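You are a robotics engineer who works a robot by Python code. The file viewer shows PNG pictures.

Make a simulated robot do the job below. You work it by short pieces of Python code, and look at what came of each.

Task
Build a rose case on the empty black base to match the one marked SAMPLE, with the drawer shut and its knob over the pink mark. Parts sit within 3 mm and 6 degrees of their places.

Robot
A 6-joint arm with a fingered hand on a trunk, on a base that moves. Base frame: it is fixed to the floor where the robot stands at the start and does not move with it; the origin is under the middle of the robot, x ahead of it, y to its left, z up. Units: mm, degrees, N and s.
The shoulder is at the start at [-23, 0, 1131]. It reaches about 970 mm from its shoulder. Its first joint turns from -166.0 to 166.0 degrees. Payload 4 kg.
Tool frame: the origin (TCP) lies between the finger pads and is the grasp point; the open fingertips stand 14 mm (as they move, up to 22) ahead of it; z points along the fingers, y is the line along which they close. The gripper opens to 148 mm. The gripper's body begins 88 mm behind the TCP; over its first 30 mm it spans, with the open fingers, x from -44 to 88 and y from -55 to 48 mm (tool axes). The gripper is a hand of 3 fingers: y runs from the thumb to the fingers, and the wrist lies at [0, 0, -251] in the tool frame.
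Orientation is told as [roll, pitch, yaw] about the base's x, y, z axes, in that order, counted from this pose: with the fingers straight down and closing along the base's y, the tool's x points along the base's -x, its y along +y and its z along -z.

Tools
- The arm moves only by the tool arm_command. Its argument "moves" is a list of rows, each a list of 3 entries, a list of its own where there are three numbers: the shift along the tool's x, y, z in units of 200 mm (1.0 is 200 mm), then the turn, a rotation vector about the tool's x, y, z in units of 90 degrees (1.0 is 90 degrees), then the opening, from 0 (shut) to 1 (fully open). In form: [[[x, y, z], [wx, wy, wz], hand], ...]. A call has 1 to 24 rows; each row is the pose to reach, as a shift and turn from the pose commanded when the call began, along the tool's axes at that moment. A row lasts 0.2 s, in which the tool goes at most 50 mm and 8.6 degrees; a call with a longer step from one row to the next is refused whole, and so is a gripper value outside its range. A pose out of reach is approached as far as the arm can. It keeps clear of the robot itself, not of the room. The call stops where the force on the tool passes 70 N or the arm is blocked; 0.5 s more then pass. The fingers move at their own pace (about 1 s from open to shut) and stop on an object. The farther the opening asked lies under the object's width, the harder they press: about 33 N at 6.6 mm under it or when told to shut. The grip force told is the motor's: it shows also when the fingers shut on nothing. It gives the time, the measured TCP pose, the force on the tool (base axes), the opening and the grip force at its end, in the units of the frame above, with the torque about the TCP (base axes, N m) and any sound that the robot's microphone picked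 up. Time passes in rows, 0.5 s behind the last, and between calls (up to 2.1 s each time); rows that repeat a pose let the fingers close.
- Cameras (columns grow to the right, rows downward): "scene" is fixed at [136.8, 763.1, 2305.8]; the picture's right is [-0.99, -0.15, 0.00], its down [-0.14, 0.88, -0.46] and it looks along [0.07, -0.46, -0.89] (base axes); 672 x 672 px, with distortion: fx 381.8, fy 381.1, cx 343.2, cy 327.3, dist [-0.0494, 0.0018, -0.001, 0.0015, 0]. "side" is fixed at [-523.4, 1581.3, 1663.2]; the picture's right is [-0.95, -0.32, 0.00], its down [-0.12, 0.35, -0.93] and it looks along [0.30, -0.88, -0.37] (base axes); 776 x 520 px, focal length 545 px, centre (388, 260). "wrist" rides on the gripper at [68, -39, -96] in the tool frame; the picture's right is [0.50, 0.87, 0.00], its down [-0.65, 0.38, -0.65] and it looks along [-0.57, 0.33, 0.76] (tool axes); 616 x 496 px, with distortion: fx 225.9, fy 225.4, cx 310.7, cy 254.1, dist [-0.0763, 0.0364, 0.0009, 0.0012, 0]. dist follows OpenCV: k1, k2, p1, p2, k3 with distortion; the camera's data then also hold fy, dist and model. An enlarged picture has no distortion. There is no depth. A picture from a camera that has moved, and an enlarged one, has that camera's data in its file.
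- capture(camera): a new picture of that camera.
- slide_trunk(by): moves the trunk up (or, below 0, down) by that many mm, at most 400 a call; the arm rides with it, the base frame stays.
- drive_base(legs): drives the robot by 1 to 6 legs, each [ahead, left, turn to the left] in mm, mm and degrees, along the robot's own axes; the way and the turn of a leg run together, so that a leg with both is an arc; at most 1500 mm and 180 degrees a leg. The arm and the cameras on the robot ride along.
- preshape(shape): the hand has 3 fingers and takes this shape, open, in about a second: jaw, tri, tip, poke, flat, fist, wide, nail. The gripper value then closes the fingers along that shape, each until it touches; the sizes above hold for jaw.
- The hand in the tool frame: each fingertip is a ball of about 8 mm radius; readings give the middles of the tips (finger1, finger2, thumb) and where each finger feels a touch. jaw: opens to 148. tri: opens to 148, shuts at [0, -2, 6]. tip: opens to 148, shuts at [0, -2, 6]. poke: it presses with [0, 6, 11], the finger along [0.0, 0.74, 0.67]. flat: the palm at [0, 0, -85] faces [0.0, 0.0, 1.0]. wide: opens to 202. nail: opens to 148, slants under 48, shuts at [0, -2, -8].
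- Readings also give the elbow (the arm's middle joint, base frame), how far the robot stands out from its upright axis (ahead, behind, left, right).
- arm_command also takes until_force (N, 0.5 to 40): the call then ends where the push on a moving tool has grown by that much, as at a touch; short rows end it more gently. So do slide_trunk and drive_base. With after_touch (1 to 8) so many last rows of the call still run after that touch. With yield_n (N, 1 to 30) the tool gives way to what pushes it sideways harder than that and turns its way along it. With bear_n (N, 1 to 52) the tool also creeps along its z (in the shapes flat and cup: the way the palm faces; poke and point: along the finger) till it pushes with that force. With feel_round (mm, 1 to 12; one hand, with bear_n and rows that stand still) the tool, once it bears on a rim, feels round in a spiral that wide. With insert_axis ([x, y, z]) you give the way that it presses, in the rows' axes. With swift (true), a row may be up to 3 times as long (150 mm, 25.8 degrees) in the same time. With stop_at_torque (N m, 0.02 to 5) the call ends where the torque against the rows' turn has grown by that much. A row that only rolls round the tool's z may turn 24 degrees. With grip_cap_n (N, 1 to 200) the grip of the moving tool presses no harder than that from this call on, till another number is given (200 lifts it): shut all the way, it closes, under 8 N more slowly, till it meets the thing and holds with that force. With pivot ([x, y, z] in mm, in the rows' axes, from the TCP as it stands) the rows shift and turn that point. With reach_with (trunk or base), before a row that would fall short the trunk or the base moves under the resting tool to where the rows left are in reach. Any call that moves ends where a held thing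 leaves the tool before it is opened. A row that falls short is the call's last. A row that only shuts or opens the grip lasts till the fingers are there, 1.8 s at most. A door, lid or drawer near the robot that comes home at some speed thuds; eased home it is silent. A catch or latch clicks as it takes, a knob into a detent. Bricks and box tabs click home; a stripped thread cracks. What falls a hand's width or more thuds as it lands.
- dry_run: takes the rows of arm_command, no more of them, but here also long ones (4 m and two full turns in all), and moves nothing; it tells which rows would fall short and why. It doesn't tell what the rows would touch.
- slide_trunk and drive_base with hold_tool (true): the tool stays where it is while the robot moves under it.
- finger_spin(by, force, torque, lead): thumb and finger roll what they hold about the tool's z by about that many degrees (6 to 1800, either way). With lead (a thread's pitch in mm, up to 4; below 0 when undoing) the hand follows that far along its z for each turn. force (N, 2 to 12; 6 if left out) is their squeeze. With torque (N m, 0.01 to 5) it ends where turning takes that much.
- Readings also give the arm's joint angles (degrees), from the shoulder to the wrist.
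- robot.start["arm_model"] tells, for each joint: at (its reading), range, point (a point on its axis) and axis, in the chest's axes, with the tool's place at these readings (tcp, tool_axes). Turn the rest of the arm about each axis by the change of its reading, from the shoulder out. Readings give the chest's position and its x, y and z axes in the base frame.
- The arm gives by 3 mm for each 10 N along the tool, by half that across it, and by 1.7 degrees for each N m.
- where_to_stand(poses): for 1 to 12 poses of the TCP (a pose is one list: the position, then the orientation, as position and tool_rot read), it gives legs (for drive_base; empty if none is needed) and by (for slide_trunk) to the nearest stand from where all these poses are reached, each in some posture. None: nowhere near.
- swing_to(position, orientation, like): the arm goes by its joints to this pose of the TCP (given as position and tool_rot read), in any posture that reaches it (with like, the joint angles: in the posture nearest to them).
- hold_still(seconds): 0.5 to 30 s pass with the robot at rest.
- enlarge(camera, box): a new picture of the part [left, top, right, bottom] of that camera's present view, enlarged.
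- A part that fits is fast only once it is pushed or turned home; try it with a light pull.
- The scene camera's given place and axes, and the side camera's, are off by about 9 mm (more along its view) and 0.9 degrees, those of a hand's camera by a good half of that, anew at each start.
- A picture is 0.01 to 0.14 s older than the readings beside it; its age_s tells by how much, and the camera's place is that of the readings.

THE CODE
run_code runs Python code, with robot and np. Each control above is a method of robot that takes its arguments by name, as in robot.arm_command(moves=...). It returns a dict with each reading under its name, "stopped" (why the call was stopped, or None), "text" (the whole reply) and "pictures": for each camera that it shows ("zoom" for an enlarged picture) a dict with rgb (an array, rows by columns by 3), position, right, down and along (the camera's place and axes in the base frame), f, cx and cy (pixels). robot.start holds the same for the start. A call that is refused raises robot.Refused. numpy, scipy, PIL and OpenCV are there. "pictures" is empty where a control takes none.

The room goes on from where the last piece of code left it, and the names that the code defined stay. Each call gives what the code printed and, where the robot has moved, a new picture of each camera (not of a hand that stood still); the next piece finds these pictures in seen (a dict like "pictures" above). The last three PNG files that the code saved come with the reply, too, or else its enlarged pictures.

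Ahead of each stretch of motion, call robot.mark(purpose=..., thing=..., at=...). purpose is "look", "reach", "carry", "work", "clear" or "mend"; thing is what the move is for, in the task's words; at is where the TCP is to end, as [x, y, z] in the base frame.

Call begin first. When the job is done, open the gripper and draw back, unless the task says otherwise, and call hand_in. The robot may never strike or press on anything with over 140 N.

Request:
begin()

```text
The code runs in /workdir/runs/start0.
t: 0.0
position: [281.1, -304.5, 1082.8]
tool_rot: [-0.1, 0.0, 0.0]
wrist_force: [-0.4, -0.6, 0.4]
torque: [-0.03, -0.03, -0.03]
grip_width: 147.8
finger_force: 0.1
shape: jaw
fingertips: [[71.1, 40.8, 6.1], [-70.6, 41.0, 5.6], [-0.8, -81.7, 6.8]]
joint angles: [47.8, 7.6, 0.0, 109.9, 6.4, 57.7, -141.0]
elbow: [85.1, -65.2, 1486.6]
trunk travel left (down, up): [-280.0, 37.0]
robot x, y, heading: [-0.5, 2.4, -0.2]
stands out: [365.0, 274.0, 340.0, 396.0]
chest position: [-52.7, -0.6, 1134.1]
chest axes: [[0.992, 0.0, -0.1263], [0.0, 1.0, 0.0], [0.1263, 0.0, 0.992]]
at 0 s; pictures: scene, wrist, side
```

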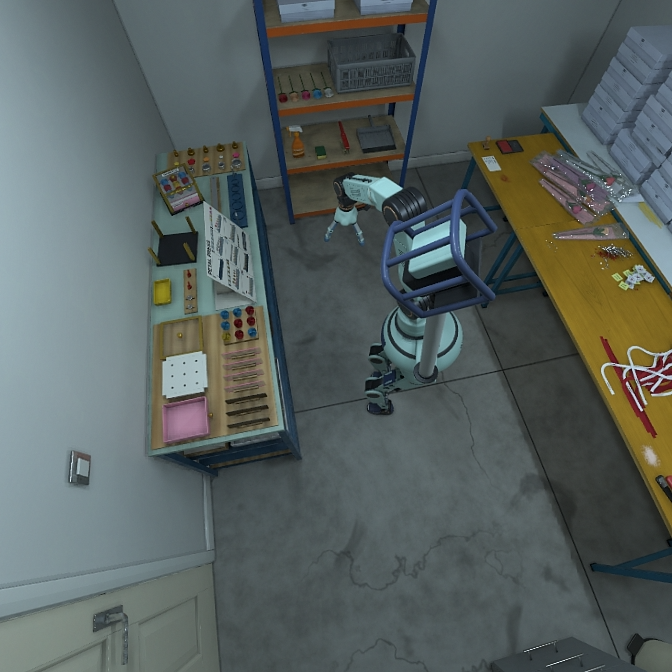

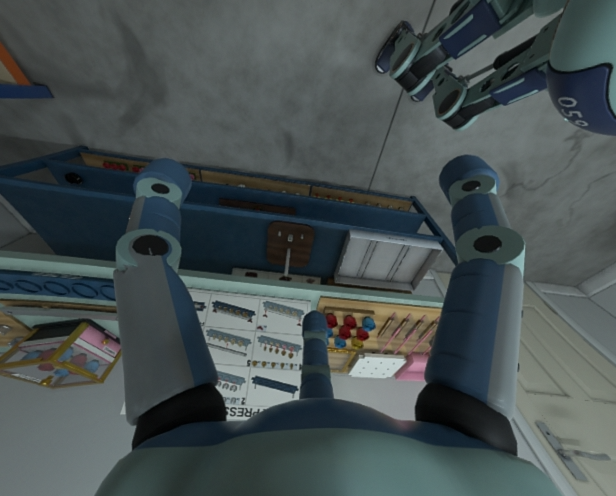

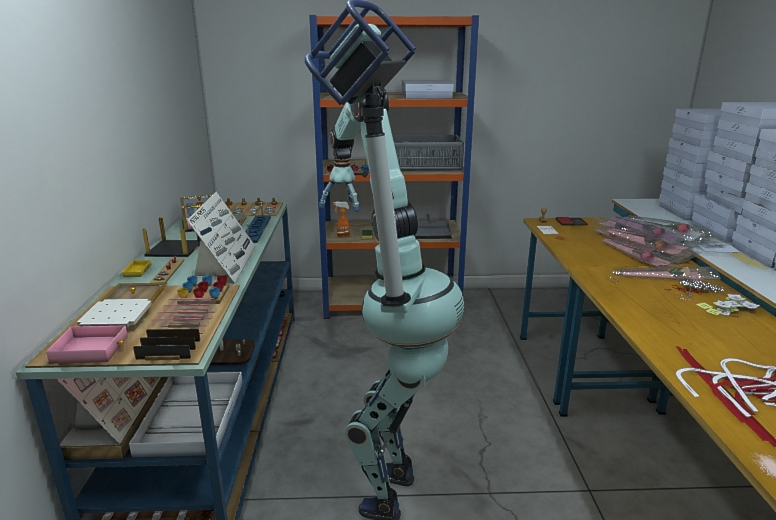

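```python
import json
print({k:v for k,v in robot.start.items() if k not in('pictures','text')})
from PIL import Image
def save(p,name): Image.fromarray(np.asarray(p['rgb']).astype(np.uint8)).save(name)
def zoom(cam,box,name):
    r=robot.enlarge(camera=cam,box=box); p=r['pictures']['zoom']; save(p,name); return p
z1=zoom('scene',[140,300,290,450],'z1.png')
z2=zoom('scene',[135,135,275,315],'z2.png')
z3=zoom('side',[10,180,300,390],'z3.png')
print({k:v for k,v in z1.items() if k!='rgb'}, z1['rgb'].shape)
```

```text
{'stopped': None, 't': 0.0, 'position': [281.1, -304.5, 1082.8], 'tool_rot': [-0.1, 0.0, 0.0], 'wrist_force': [-0.4, -0.6, 0.4], 'torque': [-0.03, -0.03, -0.03], 'grip_width': 147.8, 'finger_force': 0.1, 'shape': 'jaw', 'fingertips': [[71.1, 40.8, 6.1], [-70.6, 41.0, 5.6], [-0.8, -81.7, 6.8]], 'joint angles': [47.8, 7.6, 0.0, 109.9, 6.4, 57.7, -141.0], 'elbow': [85.1, -65.2, 1486.6], 'trunk travel left (down, up)': [-280.0, 37.0], 'robot x, y, heading': [-0.5, 2.4, -0.2], 'stands out': [365.0, 274.0, 340.0, 396.0], 'chest position': [-52.7, -0.6, 1134.1], 'chest axes': [[0.992, 0.0, -0.1263], [0.0, 1.0, 0.0], [0.1263, 0.0, 0.992]], 'arm_model': {'at': [47.78, 7.64, 0.0, 109.94, 6.37, 57.68, -140.98], 'range': [[-164.0, 164.0], [-84.0, 118.0], [0.0, 0.0], [2.0, 147.0], [-164.0, 164.0], [-115.0, 115.0], [-172.0, 172.0]], 'point': [[30.0, 0.0, -167.5], [30.0, 0.0, 0.0], [40.0, -11.1, 111.3], [88.8, -64.8, 366.0], [166.5, -150.4, 348.5], [306.4, -304.7, 239.7], [315.3, -304.7, 170.3]], 'axis': [[0.0, 0.0, -1.0], [0.7406, 0.672, 0.0], [0.0, 0.0, 0.0], [0.7406, 0.672, 0.0], [0.5956, -0.6564, -0.463], [0.7705, 0.6298, 0.0984], [0.1267, 0.0, -0.9919]], 'slides': [False, False, False, False, False, False, False], 'tcp': [338.2, -304.7, -8.9], 'tool_axes': [[-0.9919,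 -0.0002, -0.1267], [-0.0002, 1.0, 0.0], [0.1267, 0.0, -0.9919]]}}
{'position': array([ 136.8,  763.1, 2305.8]), 'right': array([-0.9879, -0.1548,  0.    ]), 'down': array([-0.1372,  0.876 , -0.4625]), 'along': array([ 0.0716, -0.4569, -0.8866]), 'f': 1658.2, 'cx': 903.5, 'cy': 122.7, 'age_s': 0.11} (672, 672, 3)
at 0 s; pictures: z1.png, z2.png, z3.png
```

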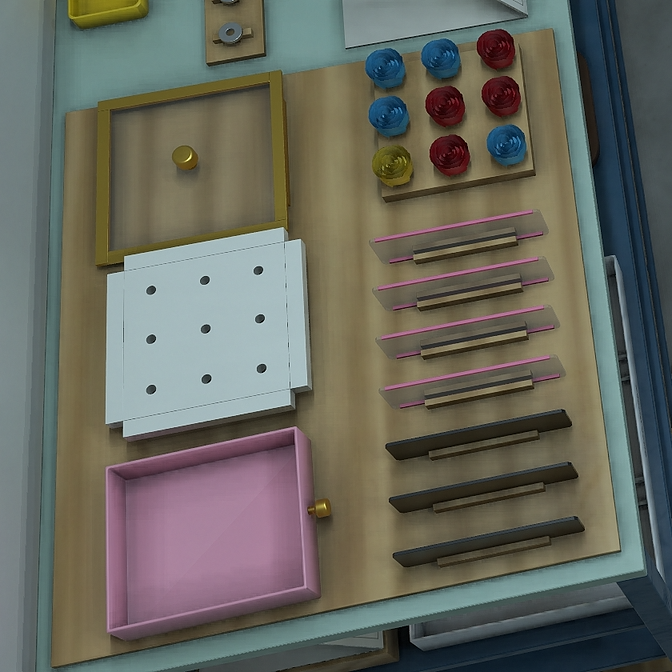

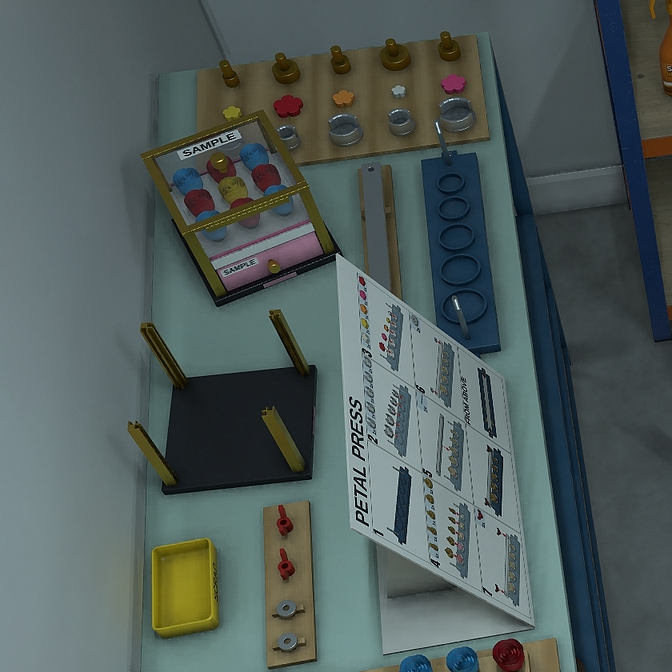

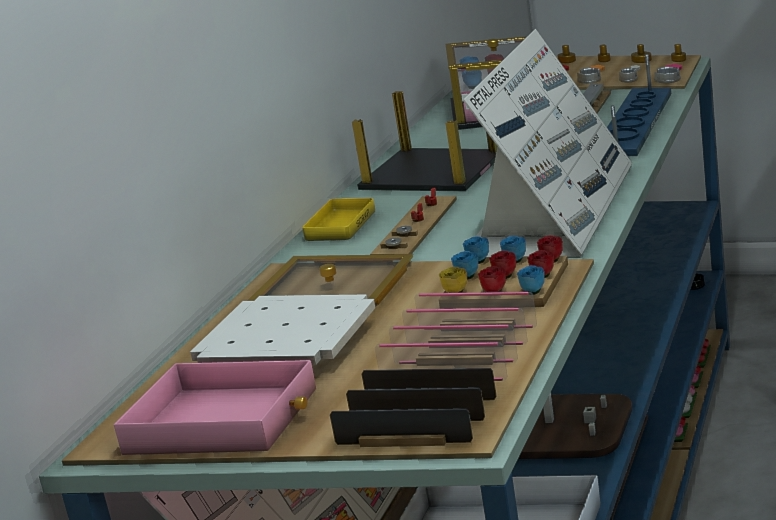

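```python
zs=zoom('scene',[148,160,212,224],'z1.png')
zb=zoom('scene',[143,210,207,274],'z2.png')
z3=zoom('side',[130,185,230,270],'z3.png')
```

```text
at 0 s; pictures: z1.png, z2.png, z3.png
```

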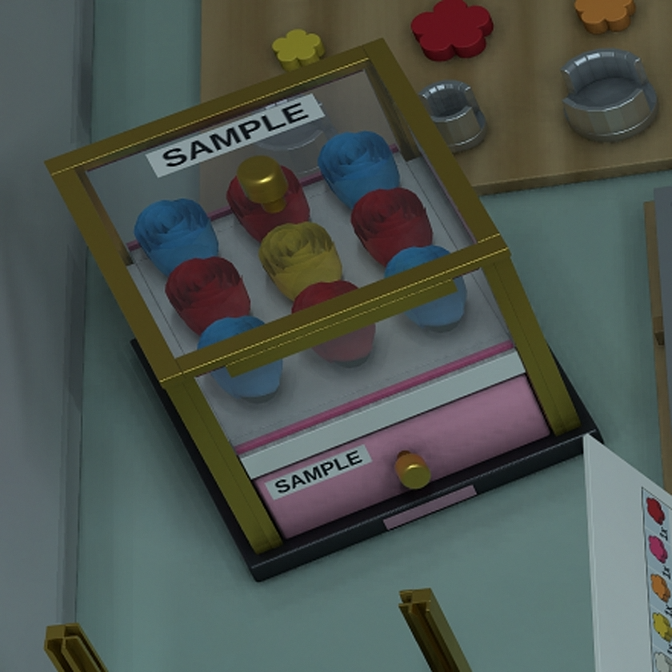

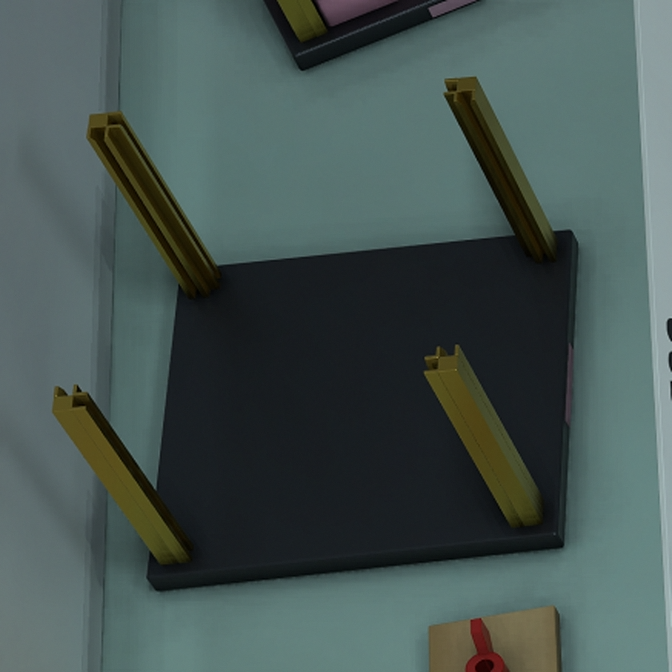

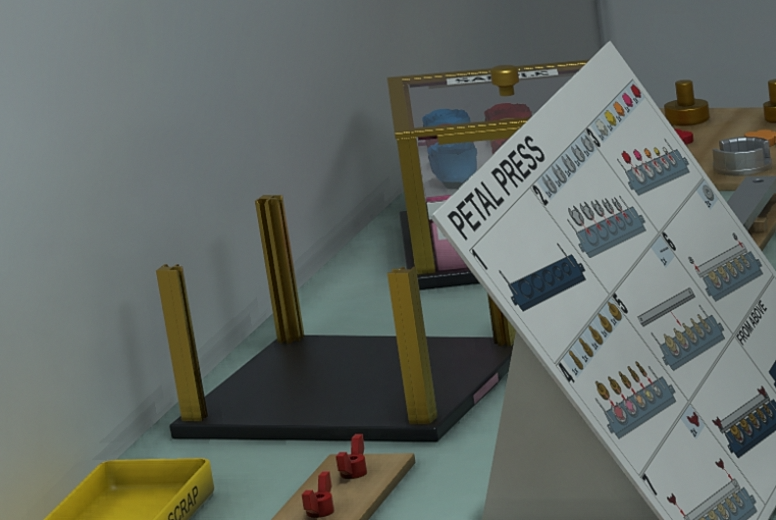

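```python
z1=zoom('side',[40,365,190,465],'z1.png')
z2=zoom('side',[115,265,245,370],'z2.png')
z3=zoom('side',[30,270,180,375],'z3.png')
```

```text
at 0 s; pictures: z1.png, z2.png, z3.png
```

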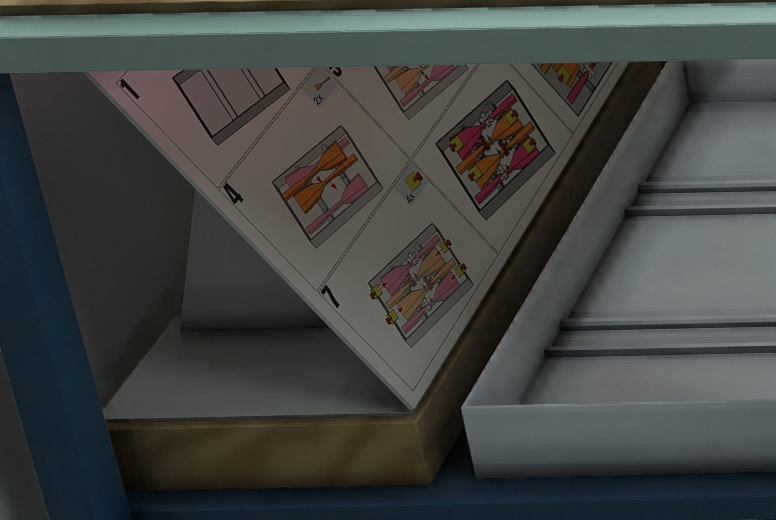

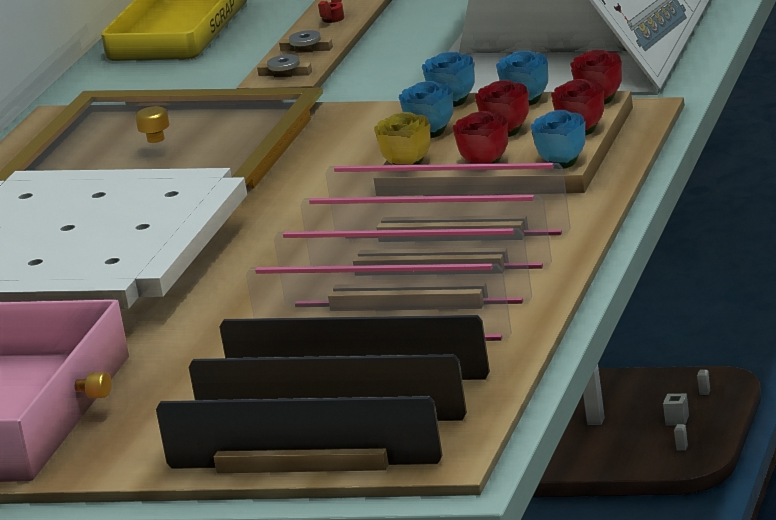

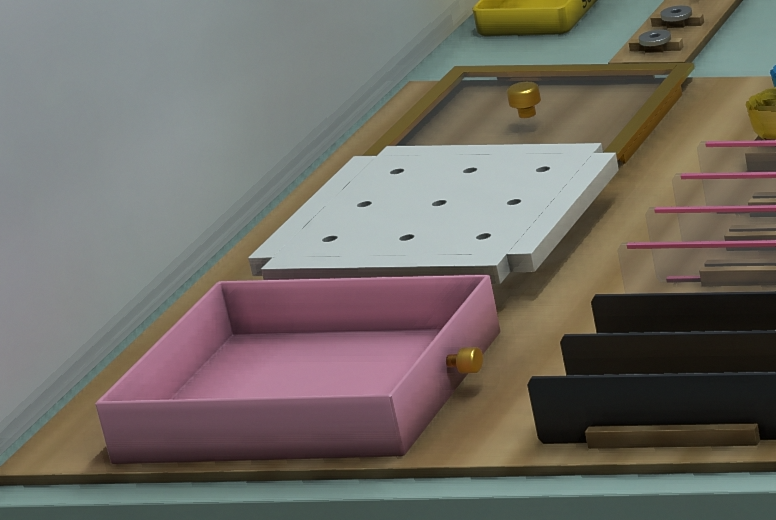

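```python
z1=zoom('scene',[212,296,268,352],'z1.png')
z2=zoom('scene',[215,340,275,400],'z2.png')
z3=zoom('scene',[217,380,277,440],'z3.png')
```

```text
at 0 s; pictures: z1.png, z2.png, z3.png
```

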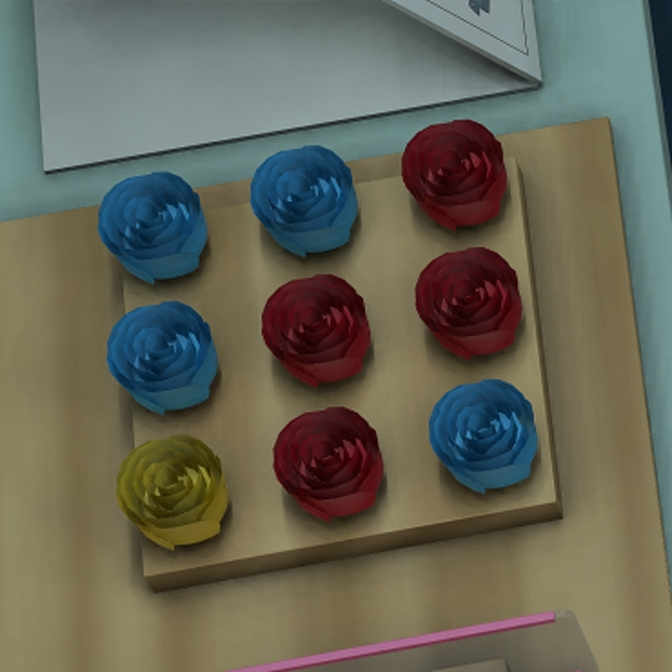

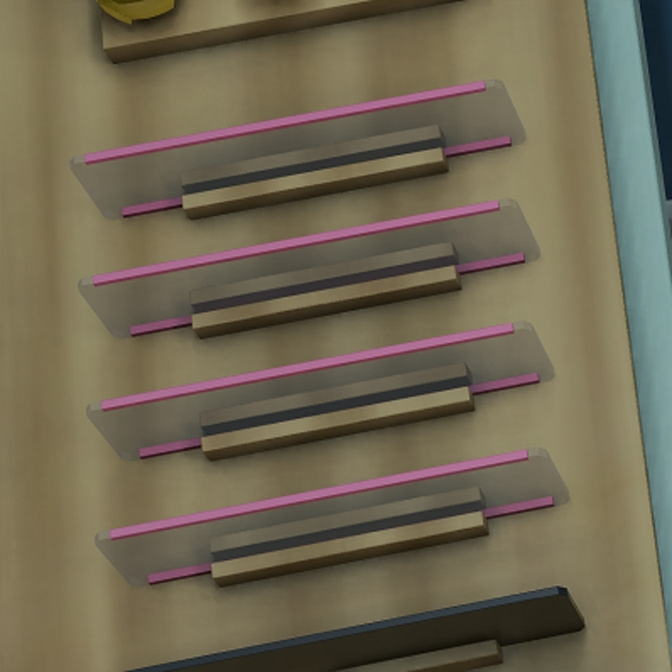

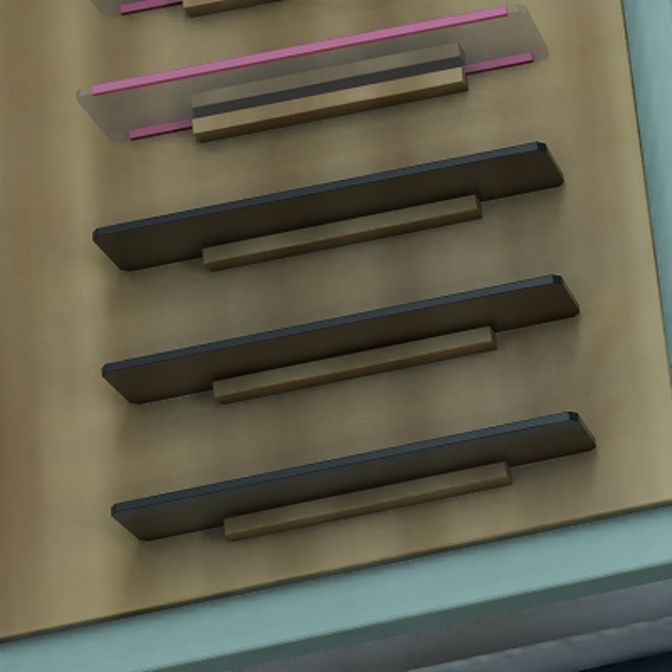

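```python
z1=zoom('scene',[152,308,212,368],'z1.png')
z2=zoom('scene',[155,345,215,405],'z2.png')
z3=zoom('scene',[157,388,217,448],'z3.png')
```

```text
at 0 s; pictures: z1.png, z2.png, z3.png
```

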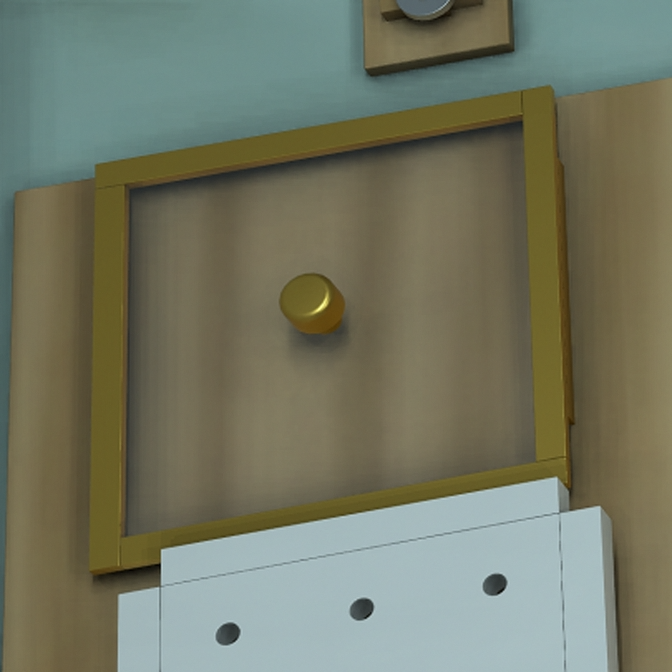

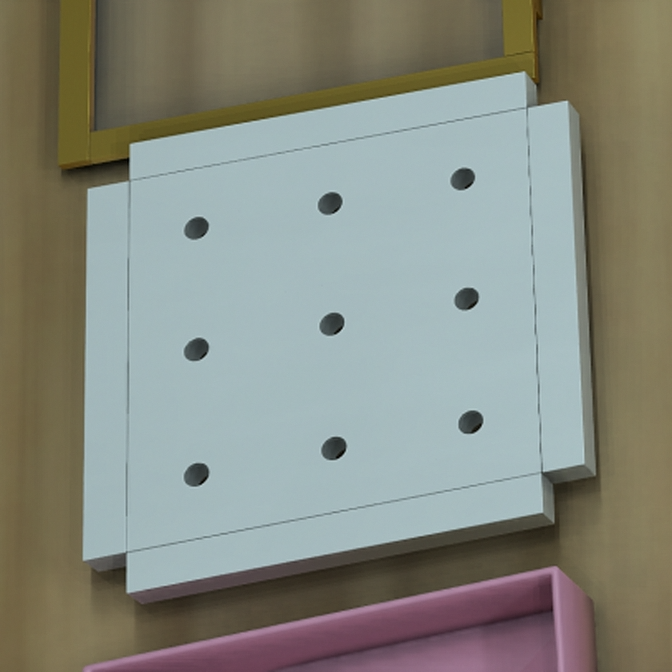

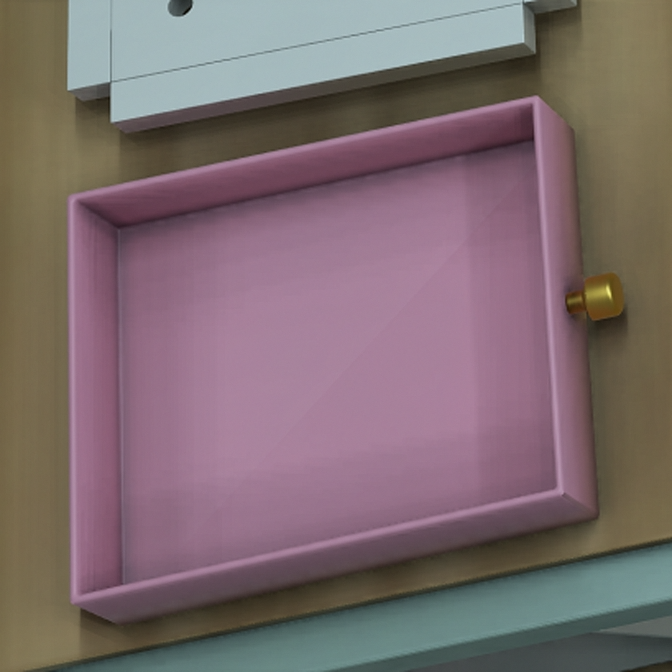

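```python
import cv2
from scipy.spatial.transform import Rotation as Rot
from scipy.optimize import least_squares
np.set_printoptions(precision=1,suppress=True,linewidth=160)
Z={}
def zz(key,cam,box,sv=None):
    r=robot.enlarge(camera=cam,box=box); p=r['pictures']['zoom']; Z[key]=p
    if sv: save(p,sv)
    return p
zz('s_sample','scene',[148,160,212,224]); zz('s_base','scene',[143,210,207,274]); zz('d_base','side',[130,185,230,270])
zz('d_pan','side',[115,265,245,370]); zz('d_draw','side',[30,270,180,375])
zz('s_rose','scene',[212,296,268,352]); zz('s_clear','scene',[215,340,275,400]); zz('s_black','scene',[217,380,277,440])
zz('s_lid','scene',[152,308,212,368]); zz('s_plate','scene',[155,345,215,405]); zz('s_draw','scene',[157,388,217,448])
zz('s_mid','scene',[135,135,275,315]); zz('d_all','side',[10,180,300,390]); zz('s_all','scene',[140,300,290,450])
def ray(p,uv):
    d=np.array(p['along'])+np.array(p['right'])*(uv[0]-p['cx'])/p['f']+np.array(p['down'])*(uv[1]-p['cy'])/p['f']
    return np.array(p['position'],float), d/np.linalg.norm(d)
def tri(*obs):
    A=np.zeros((3,3));b=np.zeros(3);rs=[]
    for k,uv in obs:
        o,d=ray(Z[k] if isinstance(k,str) else k,uv); M=np.eye(3)-np.outer(d,d);A+=M;b+=M@o;rs.append((o,M))
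    x=np.linalg.solve(A,b); return x,np.array([np.linalg.norm(M@(x-o)) for o,M in rs])
def onz(k,uv,z):
    o,d=ray(Z[k] if isinstance(k,str) else k,uv); return o+d*(z-o[2])/d[2]
C={
'base_nl':[('s_base',(148,578)),('d_base',(171,424))],
'base_nr':[('s_base',(563,535)),('d_base',(438,428))],
'post_nl':[('s_base',(68,403)),('d_base',(170,268))],
'post_nr':[('s_base',(441,366)),('d_base',(403,271))],
'post_fl':[('s_base',(105,122)),('d_base',(269,197))],
'dr_nl':[('s_draw',(72,601)),('d_draw',(97,403))],
'dr_nr':[('s_draw',(563,492)),('d_draw',(392,398))],
'dr_fr':[('s_draw',(539,97)),('d_draw',(489,276))],
'dr_fl':[('s_draw',(70,197)),('d_draw',(220,283))],
'dr_nrb':[('s_draw',(598,516)),('d_draw',(404,455))],
'dr_nlb':[('s_draw',(114,622)),('d_draw',(111,462))],
'h_c':[('s_plate',(332,324)),('d_draw',(439,203))],
'h_nl':[('s_plate',(196,474)),('d_draw',(330,239))],
'h_nr':[('s_plate',(470,422)),('d_draw',(483,236))],
'h_fl':[('s_plate',(196,228)),('d_draw',(397,171))],
'h_fr':[('s_plate',(462,179)),('d_draw',(543,169))],
'lidknob':[('s_lid',(306,297)),('d_draw',(524,88))],
'lid_fl':[('s_lid',(95,165)),('d_draw',(458,67))],
'lid_fr':[('s_lid',(552,86)),('d_draw',(692,63))],
'blk_l':[('s_black',(116,507)),('d_pan',(161,402))],
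'blk_r':[('s_black',(573,414)),('d_pan',(430,397))],
'cl4_l':[('s_clear',(111,534)),('d_pan',(256,271))],
'cl4_r':[('s_clear',(528,455)),('d_pan',(491,267))],
'cl1_l':[('s_clear',(85,159)),('d_pan',(335,169))],
'cl1_r':[('s_clear',(485,86)),('d_pan',(553,166))],
'board_fr':[('s_rose',(610,118)),('d_pan',(683,98))],
'board_nr':[('s_all',(621,549)),('d_pan',(480,487))],
'rblock_nr':[('s_rose',(555,501)),('d_pan',(583,177))],
'card_top_n':[('s_mid',(351,530)),('d_base',(433,213))],
'card_top_f':[('s_mid',(336,254)),('d_base',(611,41))],
'card_bot_n':[('s_mid',(534,627)),('d_all',(584,253))],
'samp_knob':[('s_sample',(261,173)),('d_base',(505,70))],
'samp_lid_nl':[('s_sample',(162,377)),('d_base',(395,131))],
'samp_lid_fl':[('s_sample',(46,162)),('d_base',(388,78))],
}
P={}
for k,v in C.items():
    x,e=tri(*v); P[k]=x; print(k,x,e)
```

```text
base_nl [1249.3 -228.1  767.6] [3.6 3.6]
base_nr [1055.1 -283.4  769. ] [5.1 5.1]
post_nl [1240.6 -243.9  884.4] [3.1 3.1]
post_nr [1074.5 -291.4  885.3] [3.4 3.4]
post_fl [1294.1 -413.8  882.3] [4.7 4.7]
dr_nl [866.8 599.5 818. ] [1.4 1.4]
dr_nr [708.3 536.2 816.3] [2.1 2.1]
dr_fr [764.5 397.6 816.2] [2.8 2.8]
dr_fl [923.6 460.3 815.2] [1.5 1.5]
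dr_nrb [708.  536.7 777.3] [2.3 2.3]
dr_nlb [868.9 599.5 776.9] [1.1 1.1]
h_c [884.4 316.5 809.2] [2.7 2.7]
h_nl [914.  381.8 809.1] [2.2 2.2]
h_nr [818.3 346.6 810.3] [2.8 2.8]
h_fl [950.7 286.4 808.5] [2.5 2.5]
h_fr [855.2 250.9 808.8] [2.9 2.9]
lidknob [974.1 140.3 805. ] [2.5 2.5]
lid_fl [1096.8   83.8  779.9] [1.6 1.6]
lid_fr [920.6  20.8 782.6] [4.6 4.6]
blk_l [638.8 497.  821.8] [2.5 2.5]
blk_r [488.3 441.  823. ] [3.6 3.6]
cl4_l [690.7 352.9 828. ] [3.3 3.3]
cl4_r [547.5 300.6 829.5] [4. 4.]
cl1_l [745.9 209.6 826.5] [3.5 3.5]
cl1_r [602.5 156.8 827.4] [4.1 4.1]
board_fr [655.3 -79.3 770.3] [5.6 5.6]
board_nr [451.2 452.9 775.1] [3.7 3.7]
rblock_nr [627.7  93.3 785.1] [4.2 4.2]
card_top_n [ 828.3  -37.9 1031.8] [3.5 3.5]
card_top_f [ 987.2 -447.4 1024.7] [4.5 4.5]
card_bot_n [685.2 -92.9 770.7] [2.4 2.4]
samp_knob [1296.4 -715.   905.6] [5.8 5.8]
samp_lid_nl [1307.6 -582.9  887.3] [6. 6.]
samp_lid_fl [1432.8 -730.4  882.1] [5.5 5.5]
at 0 s; pictures: 028_zoom.png, 029_zoom.png, 030_zoom.png
```

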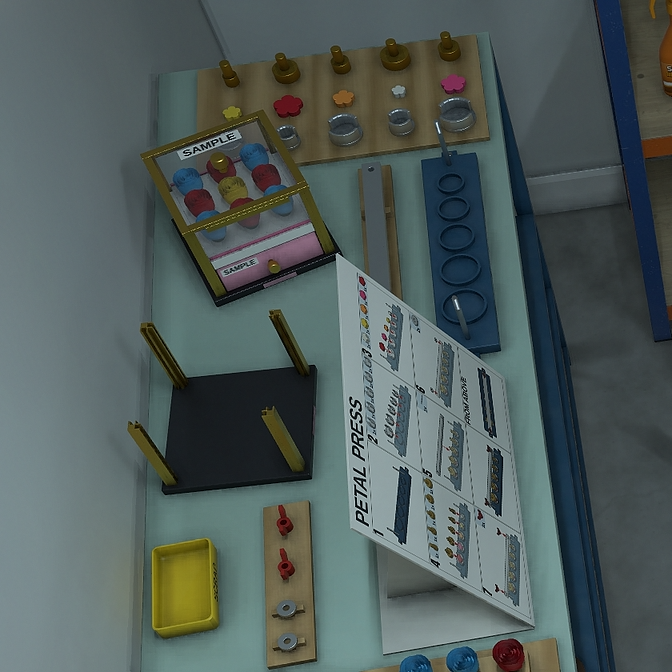

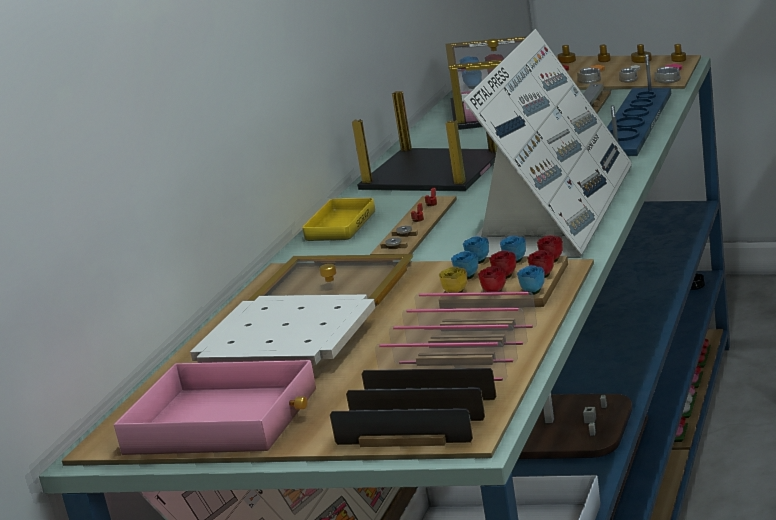

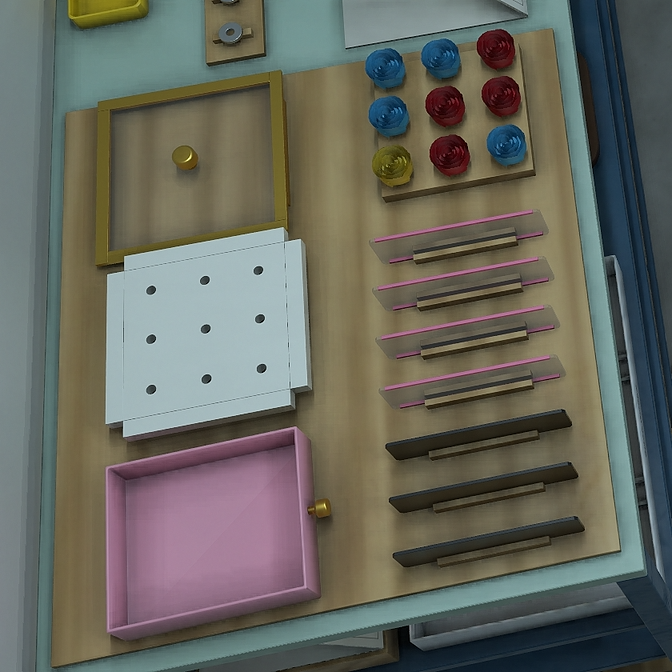

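```python
p=zz('w0_a','wrist',[310,280,450,400],'z1.png')
p=zz('w0_b','wrist',[0,290,140,400],'z2.png')
p=zz('d_hand','side',[280,120,420,215],'z3.png')
print({k:v for k,v in robot.start['pictures']['wrist'].items() if k!='rgb'})
print({k:v for k,v in Z['w0_a'].items() if k!='rgb'})
th=np.radians(20.5)
U=np.array([np.cos(th),np.sin(th),0]);V=np.array([-np.sin(th),np.cos(th),0]);W=np.array([0,0,1.])
B=np.stack([U,V,W],1)
for k,x in P.items(): print(k,B.T@x)
```

```text
{'position': array([ 214. , -344.3, 1180.3]), 'right': array([-0.5,  0.9,  0. ]), 'down': array([0.7, 0.4, 0.7]), 'along': array([ 0.6,  0.3, -0.8]), 'f': 225.9, 'cx': 310.7, 'cy': 254.1, 'fy': 225.4, 'dist': array([-0.1,  0. ,  0. ,  0. ,  0. ]), 'model': 'radial', 'age_s': 0.103}
{'position': array([ 214. , -344.3, 1180.3]), 'right': array([-0.5,  0.9,  0. ]), 'down': array([0.7, 0.4, 0.7]), 'along': array([ 0.6,  0.3, -0.8]), 'f': 901.0, 'cx': 22.0, 'cy': -103.8, 'age_s': 0.103}
base_nl [1090.3 -651.2  767.6]
base_nr [ 889. -635.  769.]
post_nl [1076.6 -662.9  884.4]
post_nr [ 904.4 -649.2  885.3]
post_fl [1067.2 -840.8  882.3]
dr_nl [1021.9  258.   818. ]
dr_nr [851.3 254.2 816.3]
dr_fr [855.3 104.7 816.2]
dr_fl [1026.3  107.7  815.2]
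dr_nrb [851.1 254.8 777.3]
dr_nlb [1023.9  257.2  776.9]
h_c [939.2 -13.2 809.2]
h_nl [989.8  37.5 809.1]
h_nr [887.9  38.1 810.3]
h_fl [990.8 -64.7 808.5]
h_fr [888.9 -64.5 808.8]
lidknob [ 961.5 -209.7  805. ]
lid_fl [1056.7 -305.6  779.9]
lid_fr [ 869.5 -302.9  782.6]
blk_l [772.4 241.8 821.8]
blk_r [611.8 242.  823. ]
cl4_l [770.6  88.7 828. ]
cl4_r [618.1  89.8 829.5]
cl1_l [772.1 -64.9 826.5]
cl1_r [619.2 -64.1 827.4]
board_fr [ 586.1 -303.7  770.3]
board_nr [581.2 266.2 775.1]
rblock_nr [ 620.6 -132.4  785.1]
card_top_n [ 762.6 -325.6 1031.8]
card_top_f [ 768.  -764.7 1024.7]
card_bot_n [ 609.2 -327.   770.7]
samp_knob [  963.8 -1123.8   905.6]
samp_lid_nl [ 1020.7 -1003.9   887.3]
samp_lid_fl [ 1086.2 -1185.9   882.1]
at 0 s; pictures: z1.png, z2.png, z3.png
```

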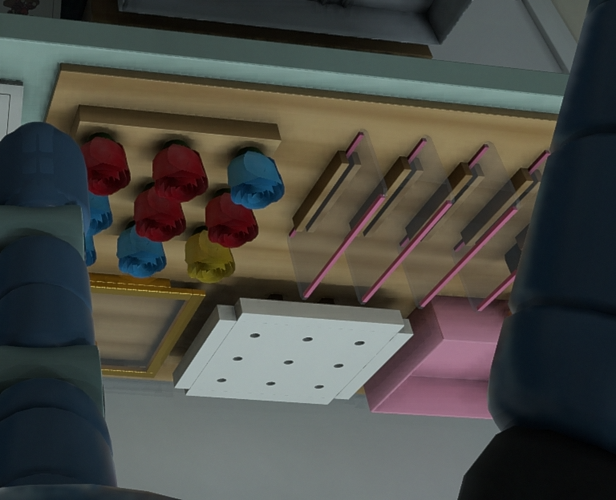

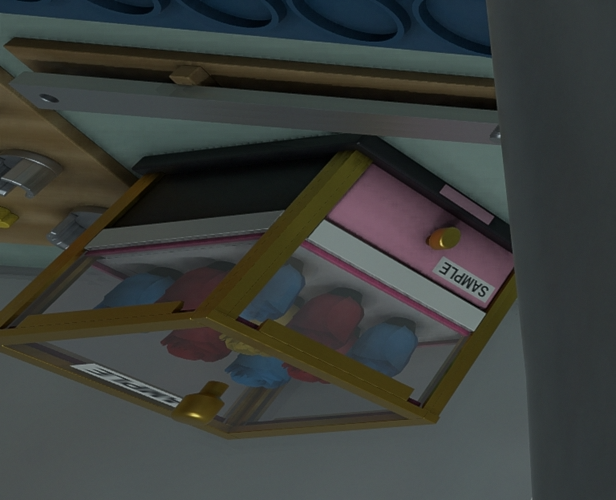

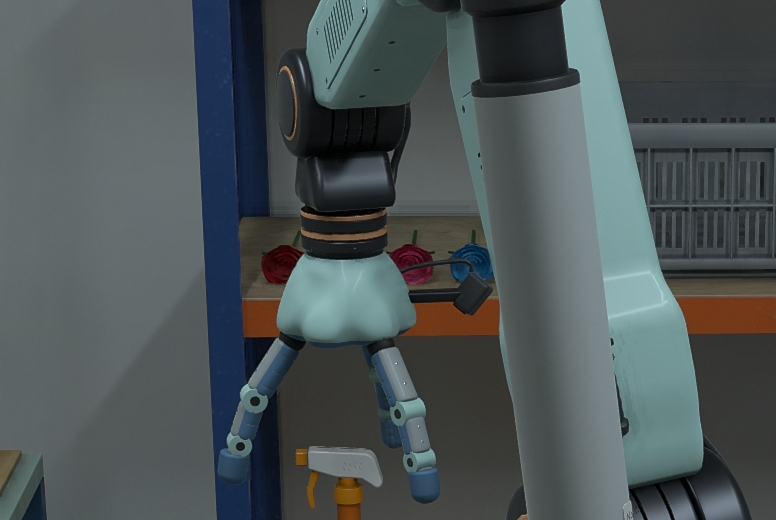

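```python
p=zz('w0_c','wrist',[35,315,125,390],'z1.png')
p=zz('s_hand','scene',[315,190,375,250],'z2.png')
p=zz('d_hand2','side',[305,160,385,215],'z3.png')
np.set_printoptions(precision=4)
print({k:v for k,v in robot.start['pictures']['wrist'].items() if k!='rgb'})
print({k:v for k,v in robot.start['pictures']['scene'].items() if k!='rgb'})
print({k:v for k,v in robot.start['pictures']['side'].items() if k!='rgb'})
np.set_printoptions(precision=1)
```

```text
{'position': array([ 214. , -344.3, 1180.3]), 'right': array([-0.5014,  0.8652,  0.0006]), 'down': array([0.6555, 0.3794, 0.6529]), 'along': array([ 0.5647,  0.3277, -0.7574]), 'f': 225.9, 'cx': 310.7, 'cy': 254.1, 'fy': 225.4, 'dist': array([-0.0763,  0.0364,  0.0009,  0.0012,  0.    ]), 'model': 'radial', 'age_s': 0.103}
{'position': array([ 136.8,  763.1, 2305.8]), 'right': array([-0.9879, -0.1548,  0.    ]), 'down': array([-0.1372,  0.876 , -0.4625]), 'along': array([ 0.0716, -0.4569, -0.8866]), 'f': 381.8, 'cx': 343.2, 'cy': 327.3, 'fy': 381.1, 'dist': array([-0.0494,  0.0018, -0.001 ,  0.0015,  0.    ]), 'model': 'radial', 'age_s': 0.11}
{'position': array([-523.4, 1581.3, 1663.2]), 'right': array([-0.9462, -0.3235,  0.    ]), 'down': array([-0.1212,  0.3545, -0.9272]), 'along': array([ 0.3   , -0.8773, -0.3746]), 'f': 545.4, 'cx': 388.0, 'cy': 260.0, 'age_s': 0.121}
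at 0 s; pictures: z1.png, z2.png, z3.png
```

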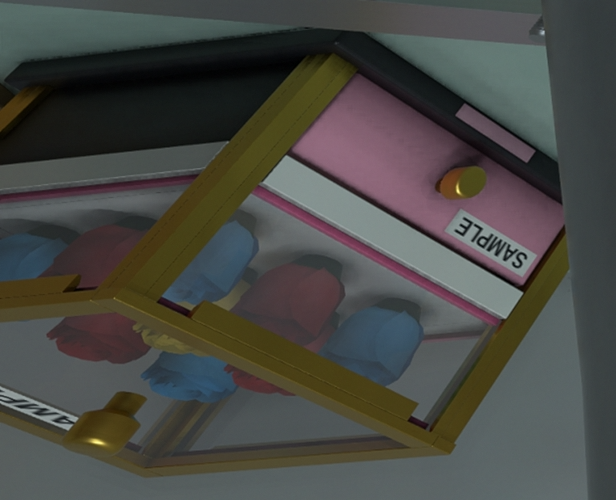

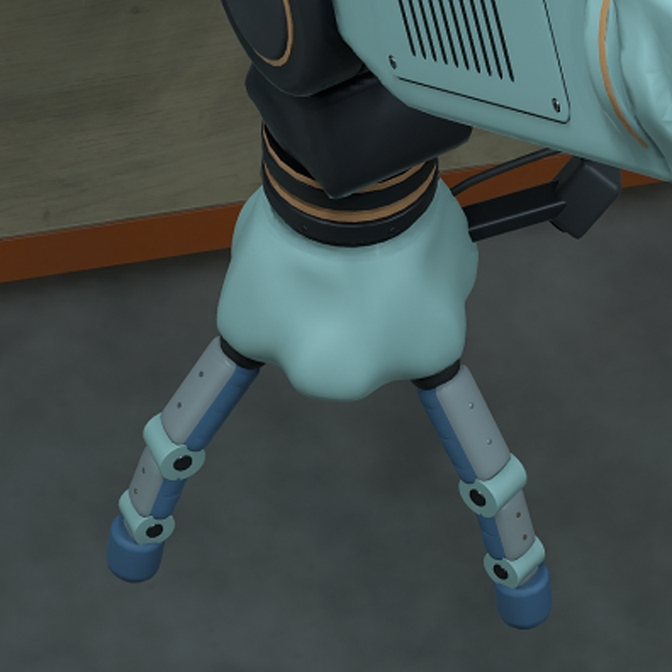

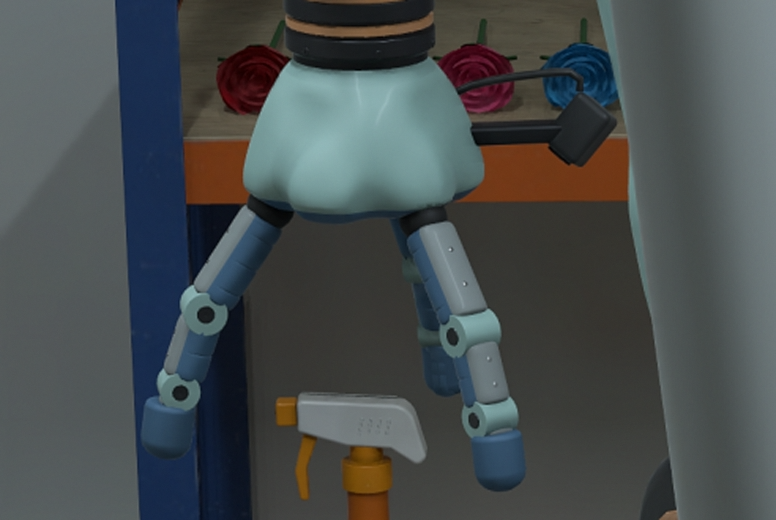

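```python
p=zz('d_body','side',[200,230,640,520],'z1.png')
p=zz('s_body','scene',[330,260,490,420],'z2.png')
p=zz('s_head','scene',[330,160,510,340],'z3.png')
```

```text
at 0 s; pictures: z1.png, z2.png, z3.png
```

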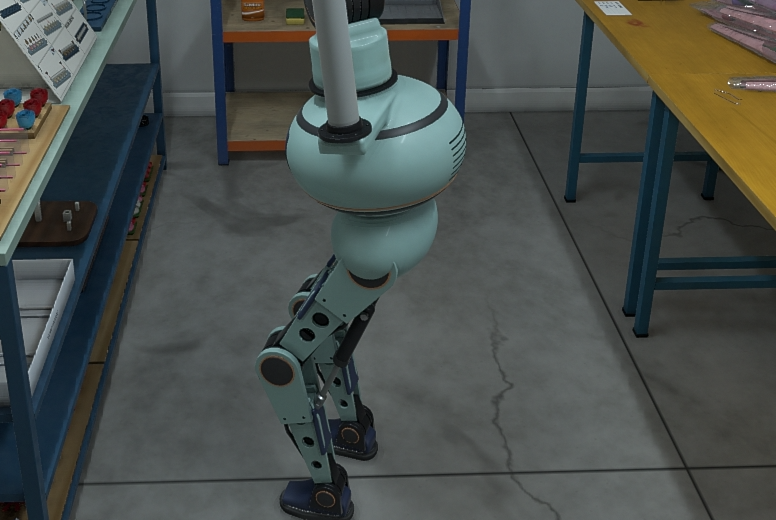

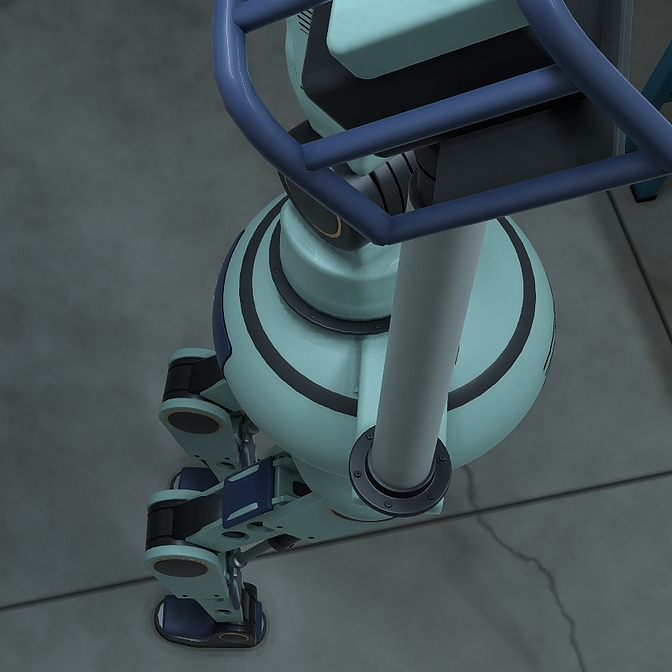

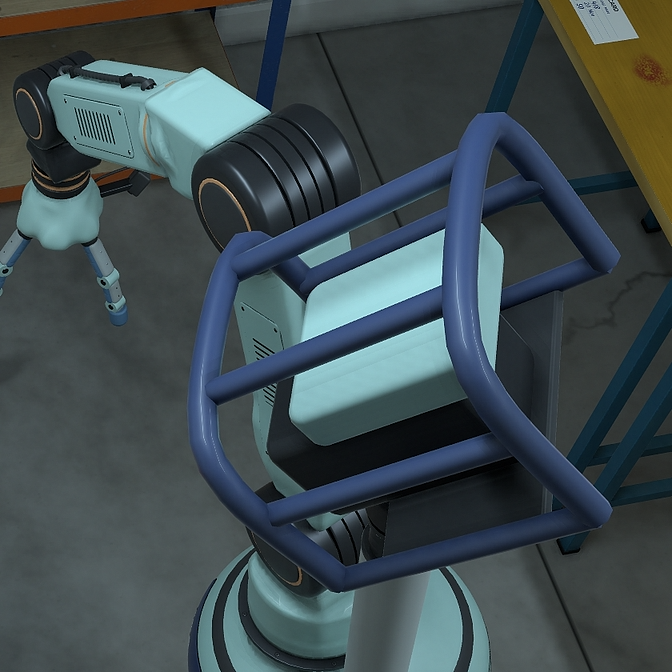

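```python
print('knee',tri(('d_body',(277,371)),('s_body',(180,568))))
print('mast foot',tri(('d_body',(345,128)),('s_body',(400,470))))
print('toe',tri(('d_body',(280,503)),('s_body',(155,622))))
R0=np.diag([-1.,1,-1])
def rpy2R(rpy): return Rot.from_euler('xyz',rpy,degrees=True).as_matrix()@R0
def R2rpy(R): return Rot.from_matrix(R@R0).as_euler('xyz',degrees=True)
def b2w(p): return B@np.array(p,float)
def w2b(p): return B.T@np.array(p,float)
for name,ps in {'back':[[1072,-752,812]],'centre':[[985,-744,860]],'back+rose':[[1036,-800,860],[1036,-700,860],[640,-160,815]],'lid':[[961,-210,800],[985,-744,900]],'far':[[1120,-752,812]],'far2':[[1180,-752,812]],'far3':[[1240,-752,812]]}.items():
    r=robot.where_to_stand(poses=[list(b2w(p))+[0,0,20.5] for p in ps])
    print(name,{k:v for k,v in r.items() if k not in('pictures',)})
```

```text
knee (array([ 79.4, 144. , 367.5]), array([4.3, 4.3]))
mast foot (array([-84.9, 216.1, 967.3]), array([5., 5.]))
toe (array([ 94.9, 107.1, -24.3]), array([5.4, 5.4]))
back {'stopped': None, 'text': 'legs: None\nby: None', 'legs': None, 'by': None}
centre {'stopped': None, 'text': 'legs: None\nby: None', 'legs': None, 'by': None}
back+rose {'stopped': None, 'text': 'legs: None\nby: None', 'legs': None, 'by': None}
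lid {'stopped': None, 'text': 'legs: None\nby: None', 'legs': None, 'by': None}
far {'stopped': None, 'text': 'legs: None\nby: None', 'legs': None, 'by': None}
far2 {'stopped': None, 'text': 'legs: None\nby: None', 'legs': None, 'by': None}
far3 {'stopped': None, 'text': 'legs: None\nby: None', 'legs': None, 'by': None}
at 0 s; pictures: scene, wrist, side
```

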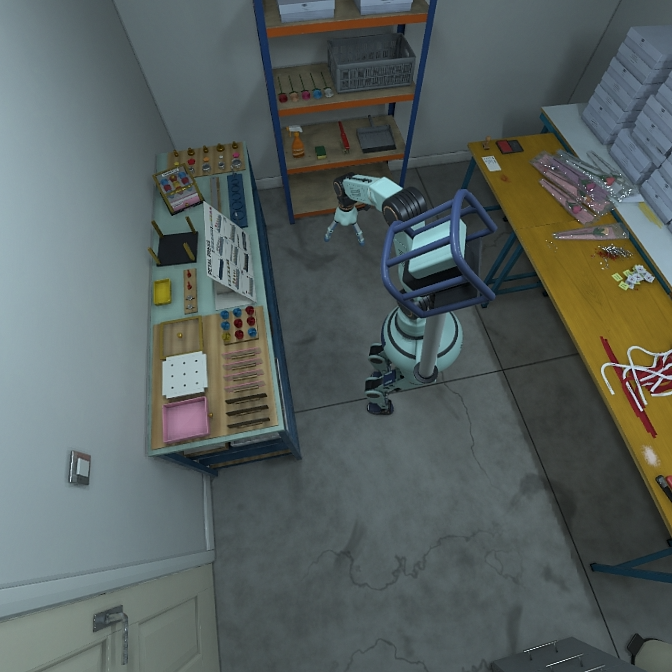

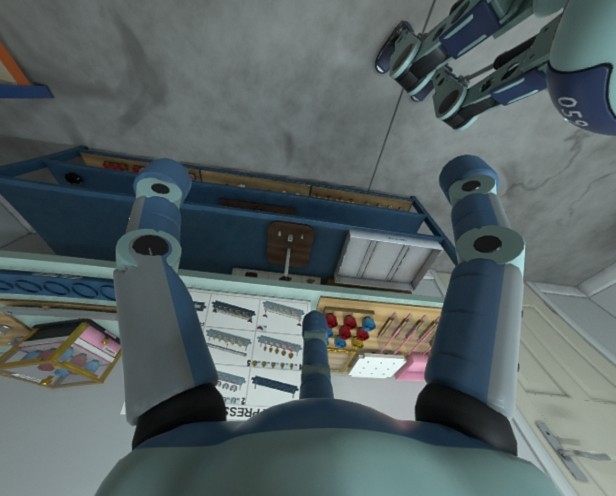

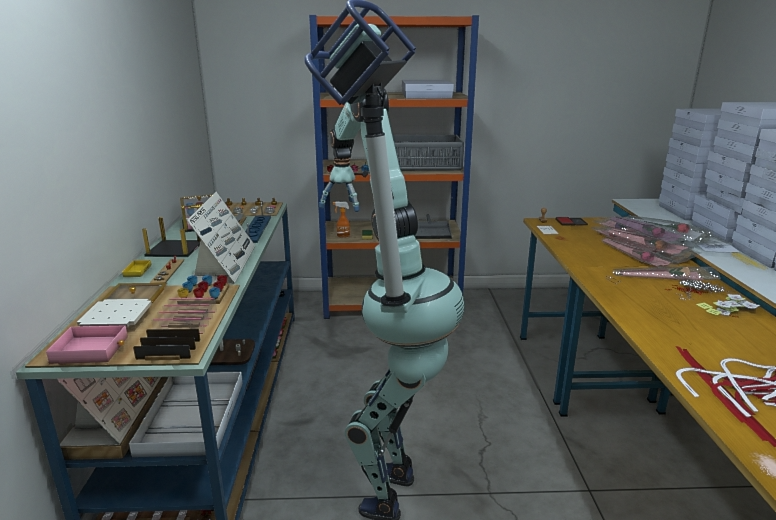

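```python
import time
t0=time.time()
for v in (0,-744):
  for u in (700,800,850,900,950,1000):
    r=robot.where_to_stand(poses=[list(b2w([u,v,830]))+[0,0,20.5]])
    s=''
    if r['legs']:
        x=np.array([0,0,0.]);h=0
        for a,l,t in r['legs']:
            hh=np.radians(h+t/2); x+=np.array([a*np.cos(hh)-l*np.sin(hh),a*np.sin(hh)+l*np.cos(hh),0]);h+=t
        s=(w2b(x),h)
    print(u,v,r['legs'],r['by'],s)
print(time.time()-t0)
st=robot.start
Rs=rpy2R(st['tool_rot'])
for f in st['fingertips']: print(np.array(st['position'])+Rs@np.array(f))
print(tri(('s_hand',(524,605)),('d_hand2',(500,466))))
print(tri(('s_hand',(132,560)),('d_hand2',(167,436))))
```

```text
700 0 [[150.0, 75.0, 0.0]] 0.0 (array([166.8,  17.7,   0. ]), 0.0)
800 0 [[225.0, 150.0, 0.0]] 0.0 (array([263.3,  61.7,   0. ]), 0.0)
850 0 [[225.0, 150.0, 0.0]] 0.0 (array([263.3,  61.7,   0. ]), 0.0)
900 0 [[225.0, 150.0, 0.0]] 0.0 (array([263.3,  61.7,   0. ]), 0.0)
950 0 [[450.0, 750.0, 0.0]] 0.0 (array([684.2, 544.9,   0. ]), 0.0)
1000 0 [[450.0, 750.0, 0.0]] 0.0 (array([684.2, 544.9,   0. ]), 0.0)
700 -744 [[375.0, -375.0, 0.0]] 0.0 (array([ 219.9, -482.6,    0. ]), 0.0)
800 -744 [[450.0, -450.0, 0.0]] 0.0 (array([ 263.9, -579.1,    0. ]), 0.0)
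850 -744 [[450.0, -450.0, 0.0]] 0.0 (array([ 263.9, -579.1,    0. ]), 0.0)
900 -744 [[450.0, -450.0, 0.0]] 0.0 (array([ 263.9, -579.1,    0. ]), 0.0)
950 -744 [[525.0, -675.0, 0.0], [0.0, 0.0, -90.0]] -100.0 (array([ 255.4, -816.1,    0. ]), -90.0)
1000 -744 None None 
6.241361856460571
[ 210.  -263.7 1076.6]
[ 351.7 -263.5 1077.1]
[ 281.9 -386.2 1076.1]
(array([ 226.2, -265.5, 1069.1]), array([6.8, 6.8]))
(array([ 374.1, -266.6, 1066.7]), array([6.2, 6.2]))
at 0 s; pictures: scene, wrist, side
```

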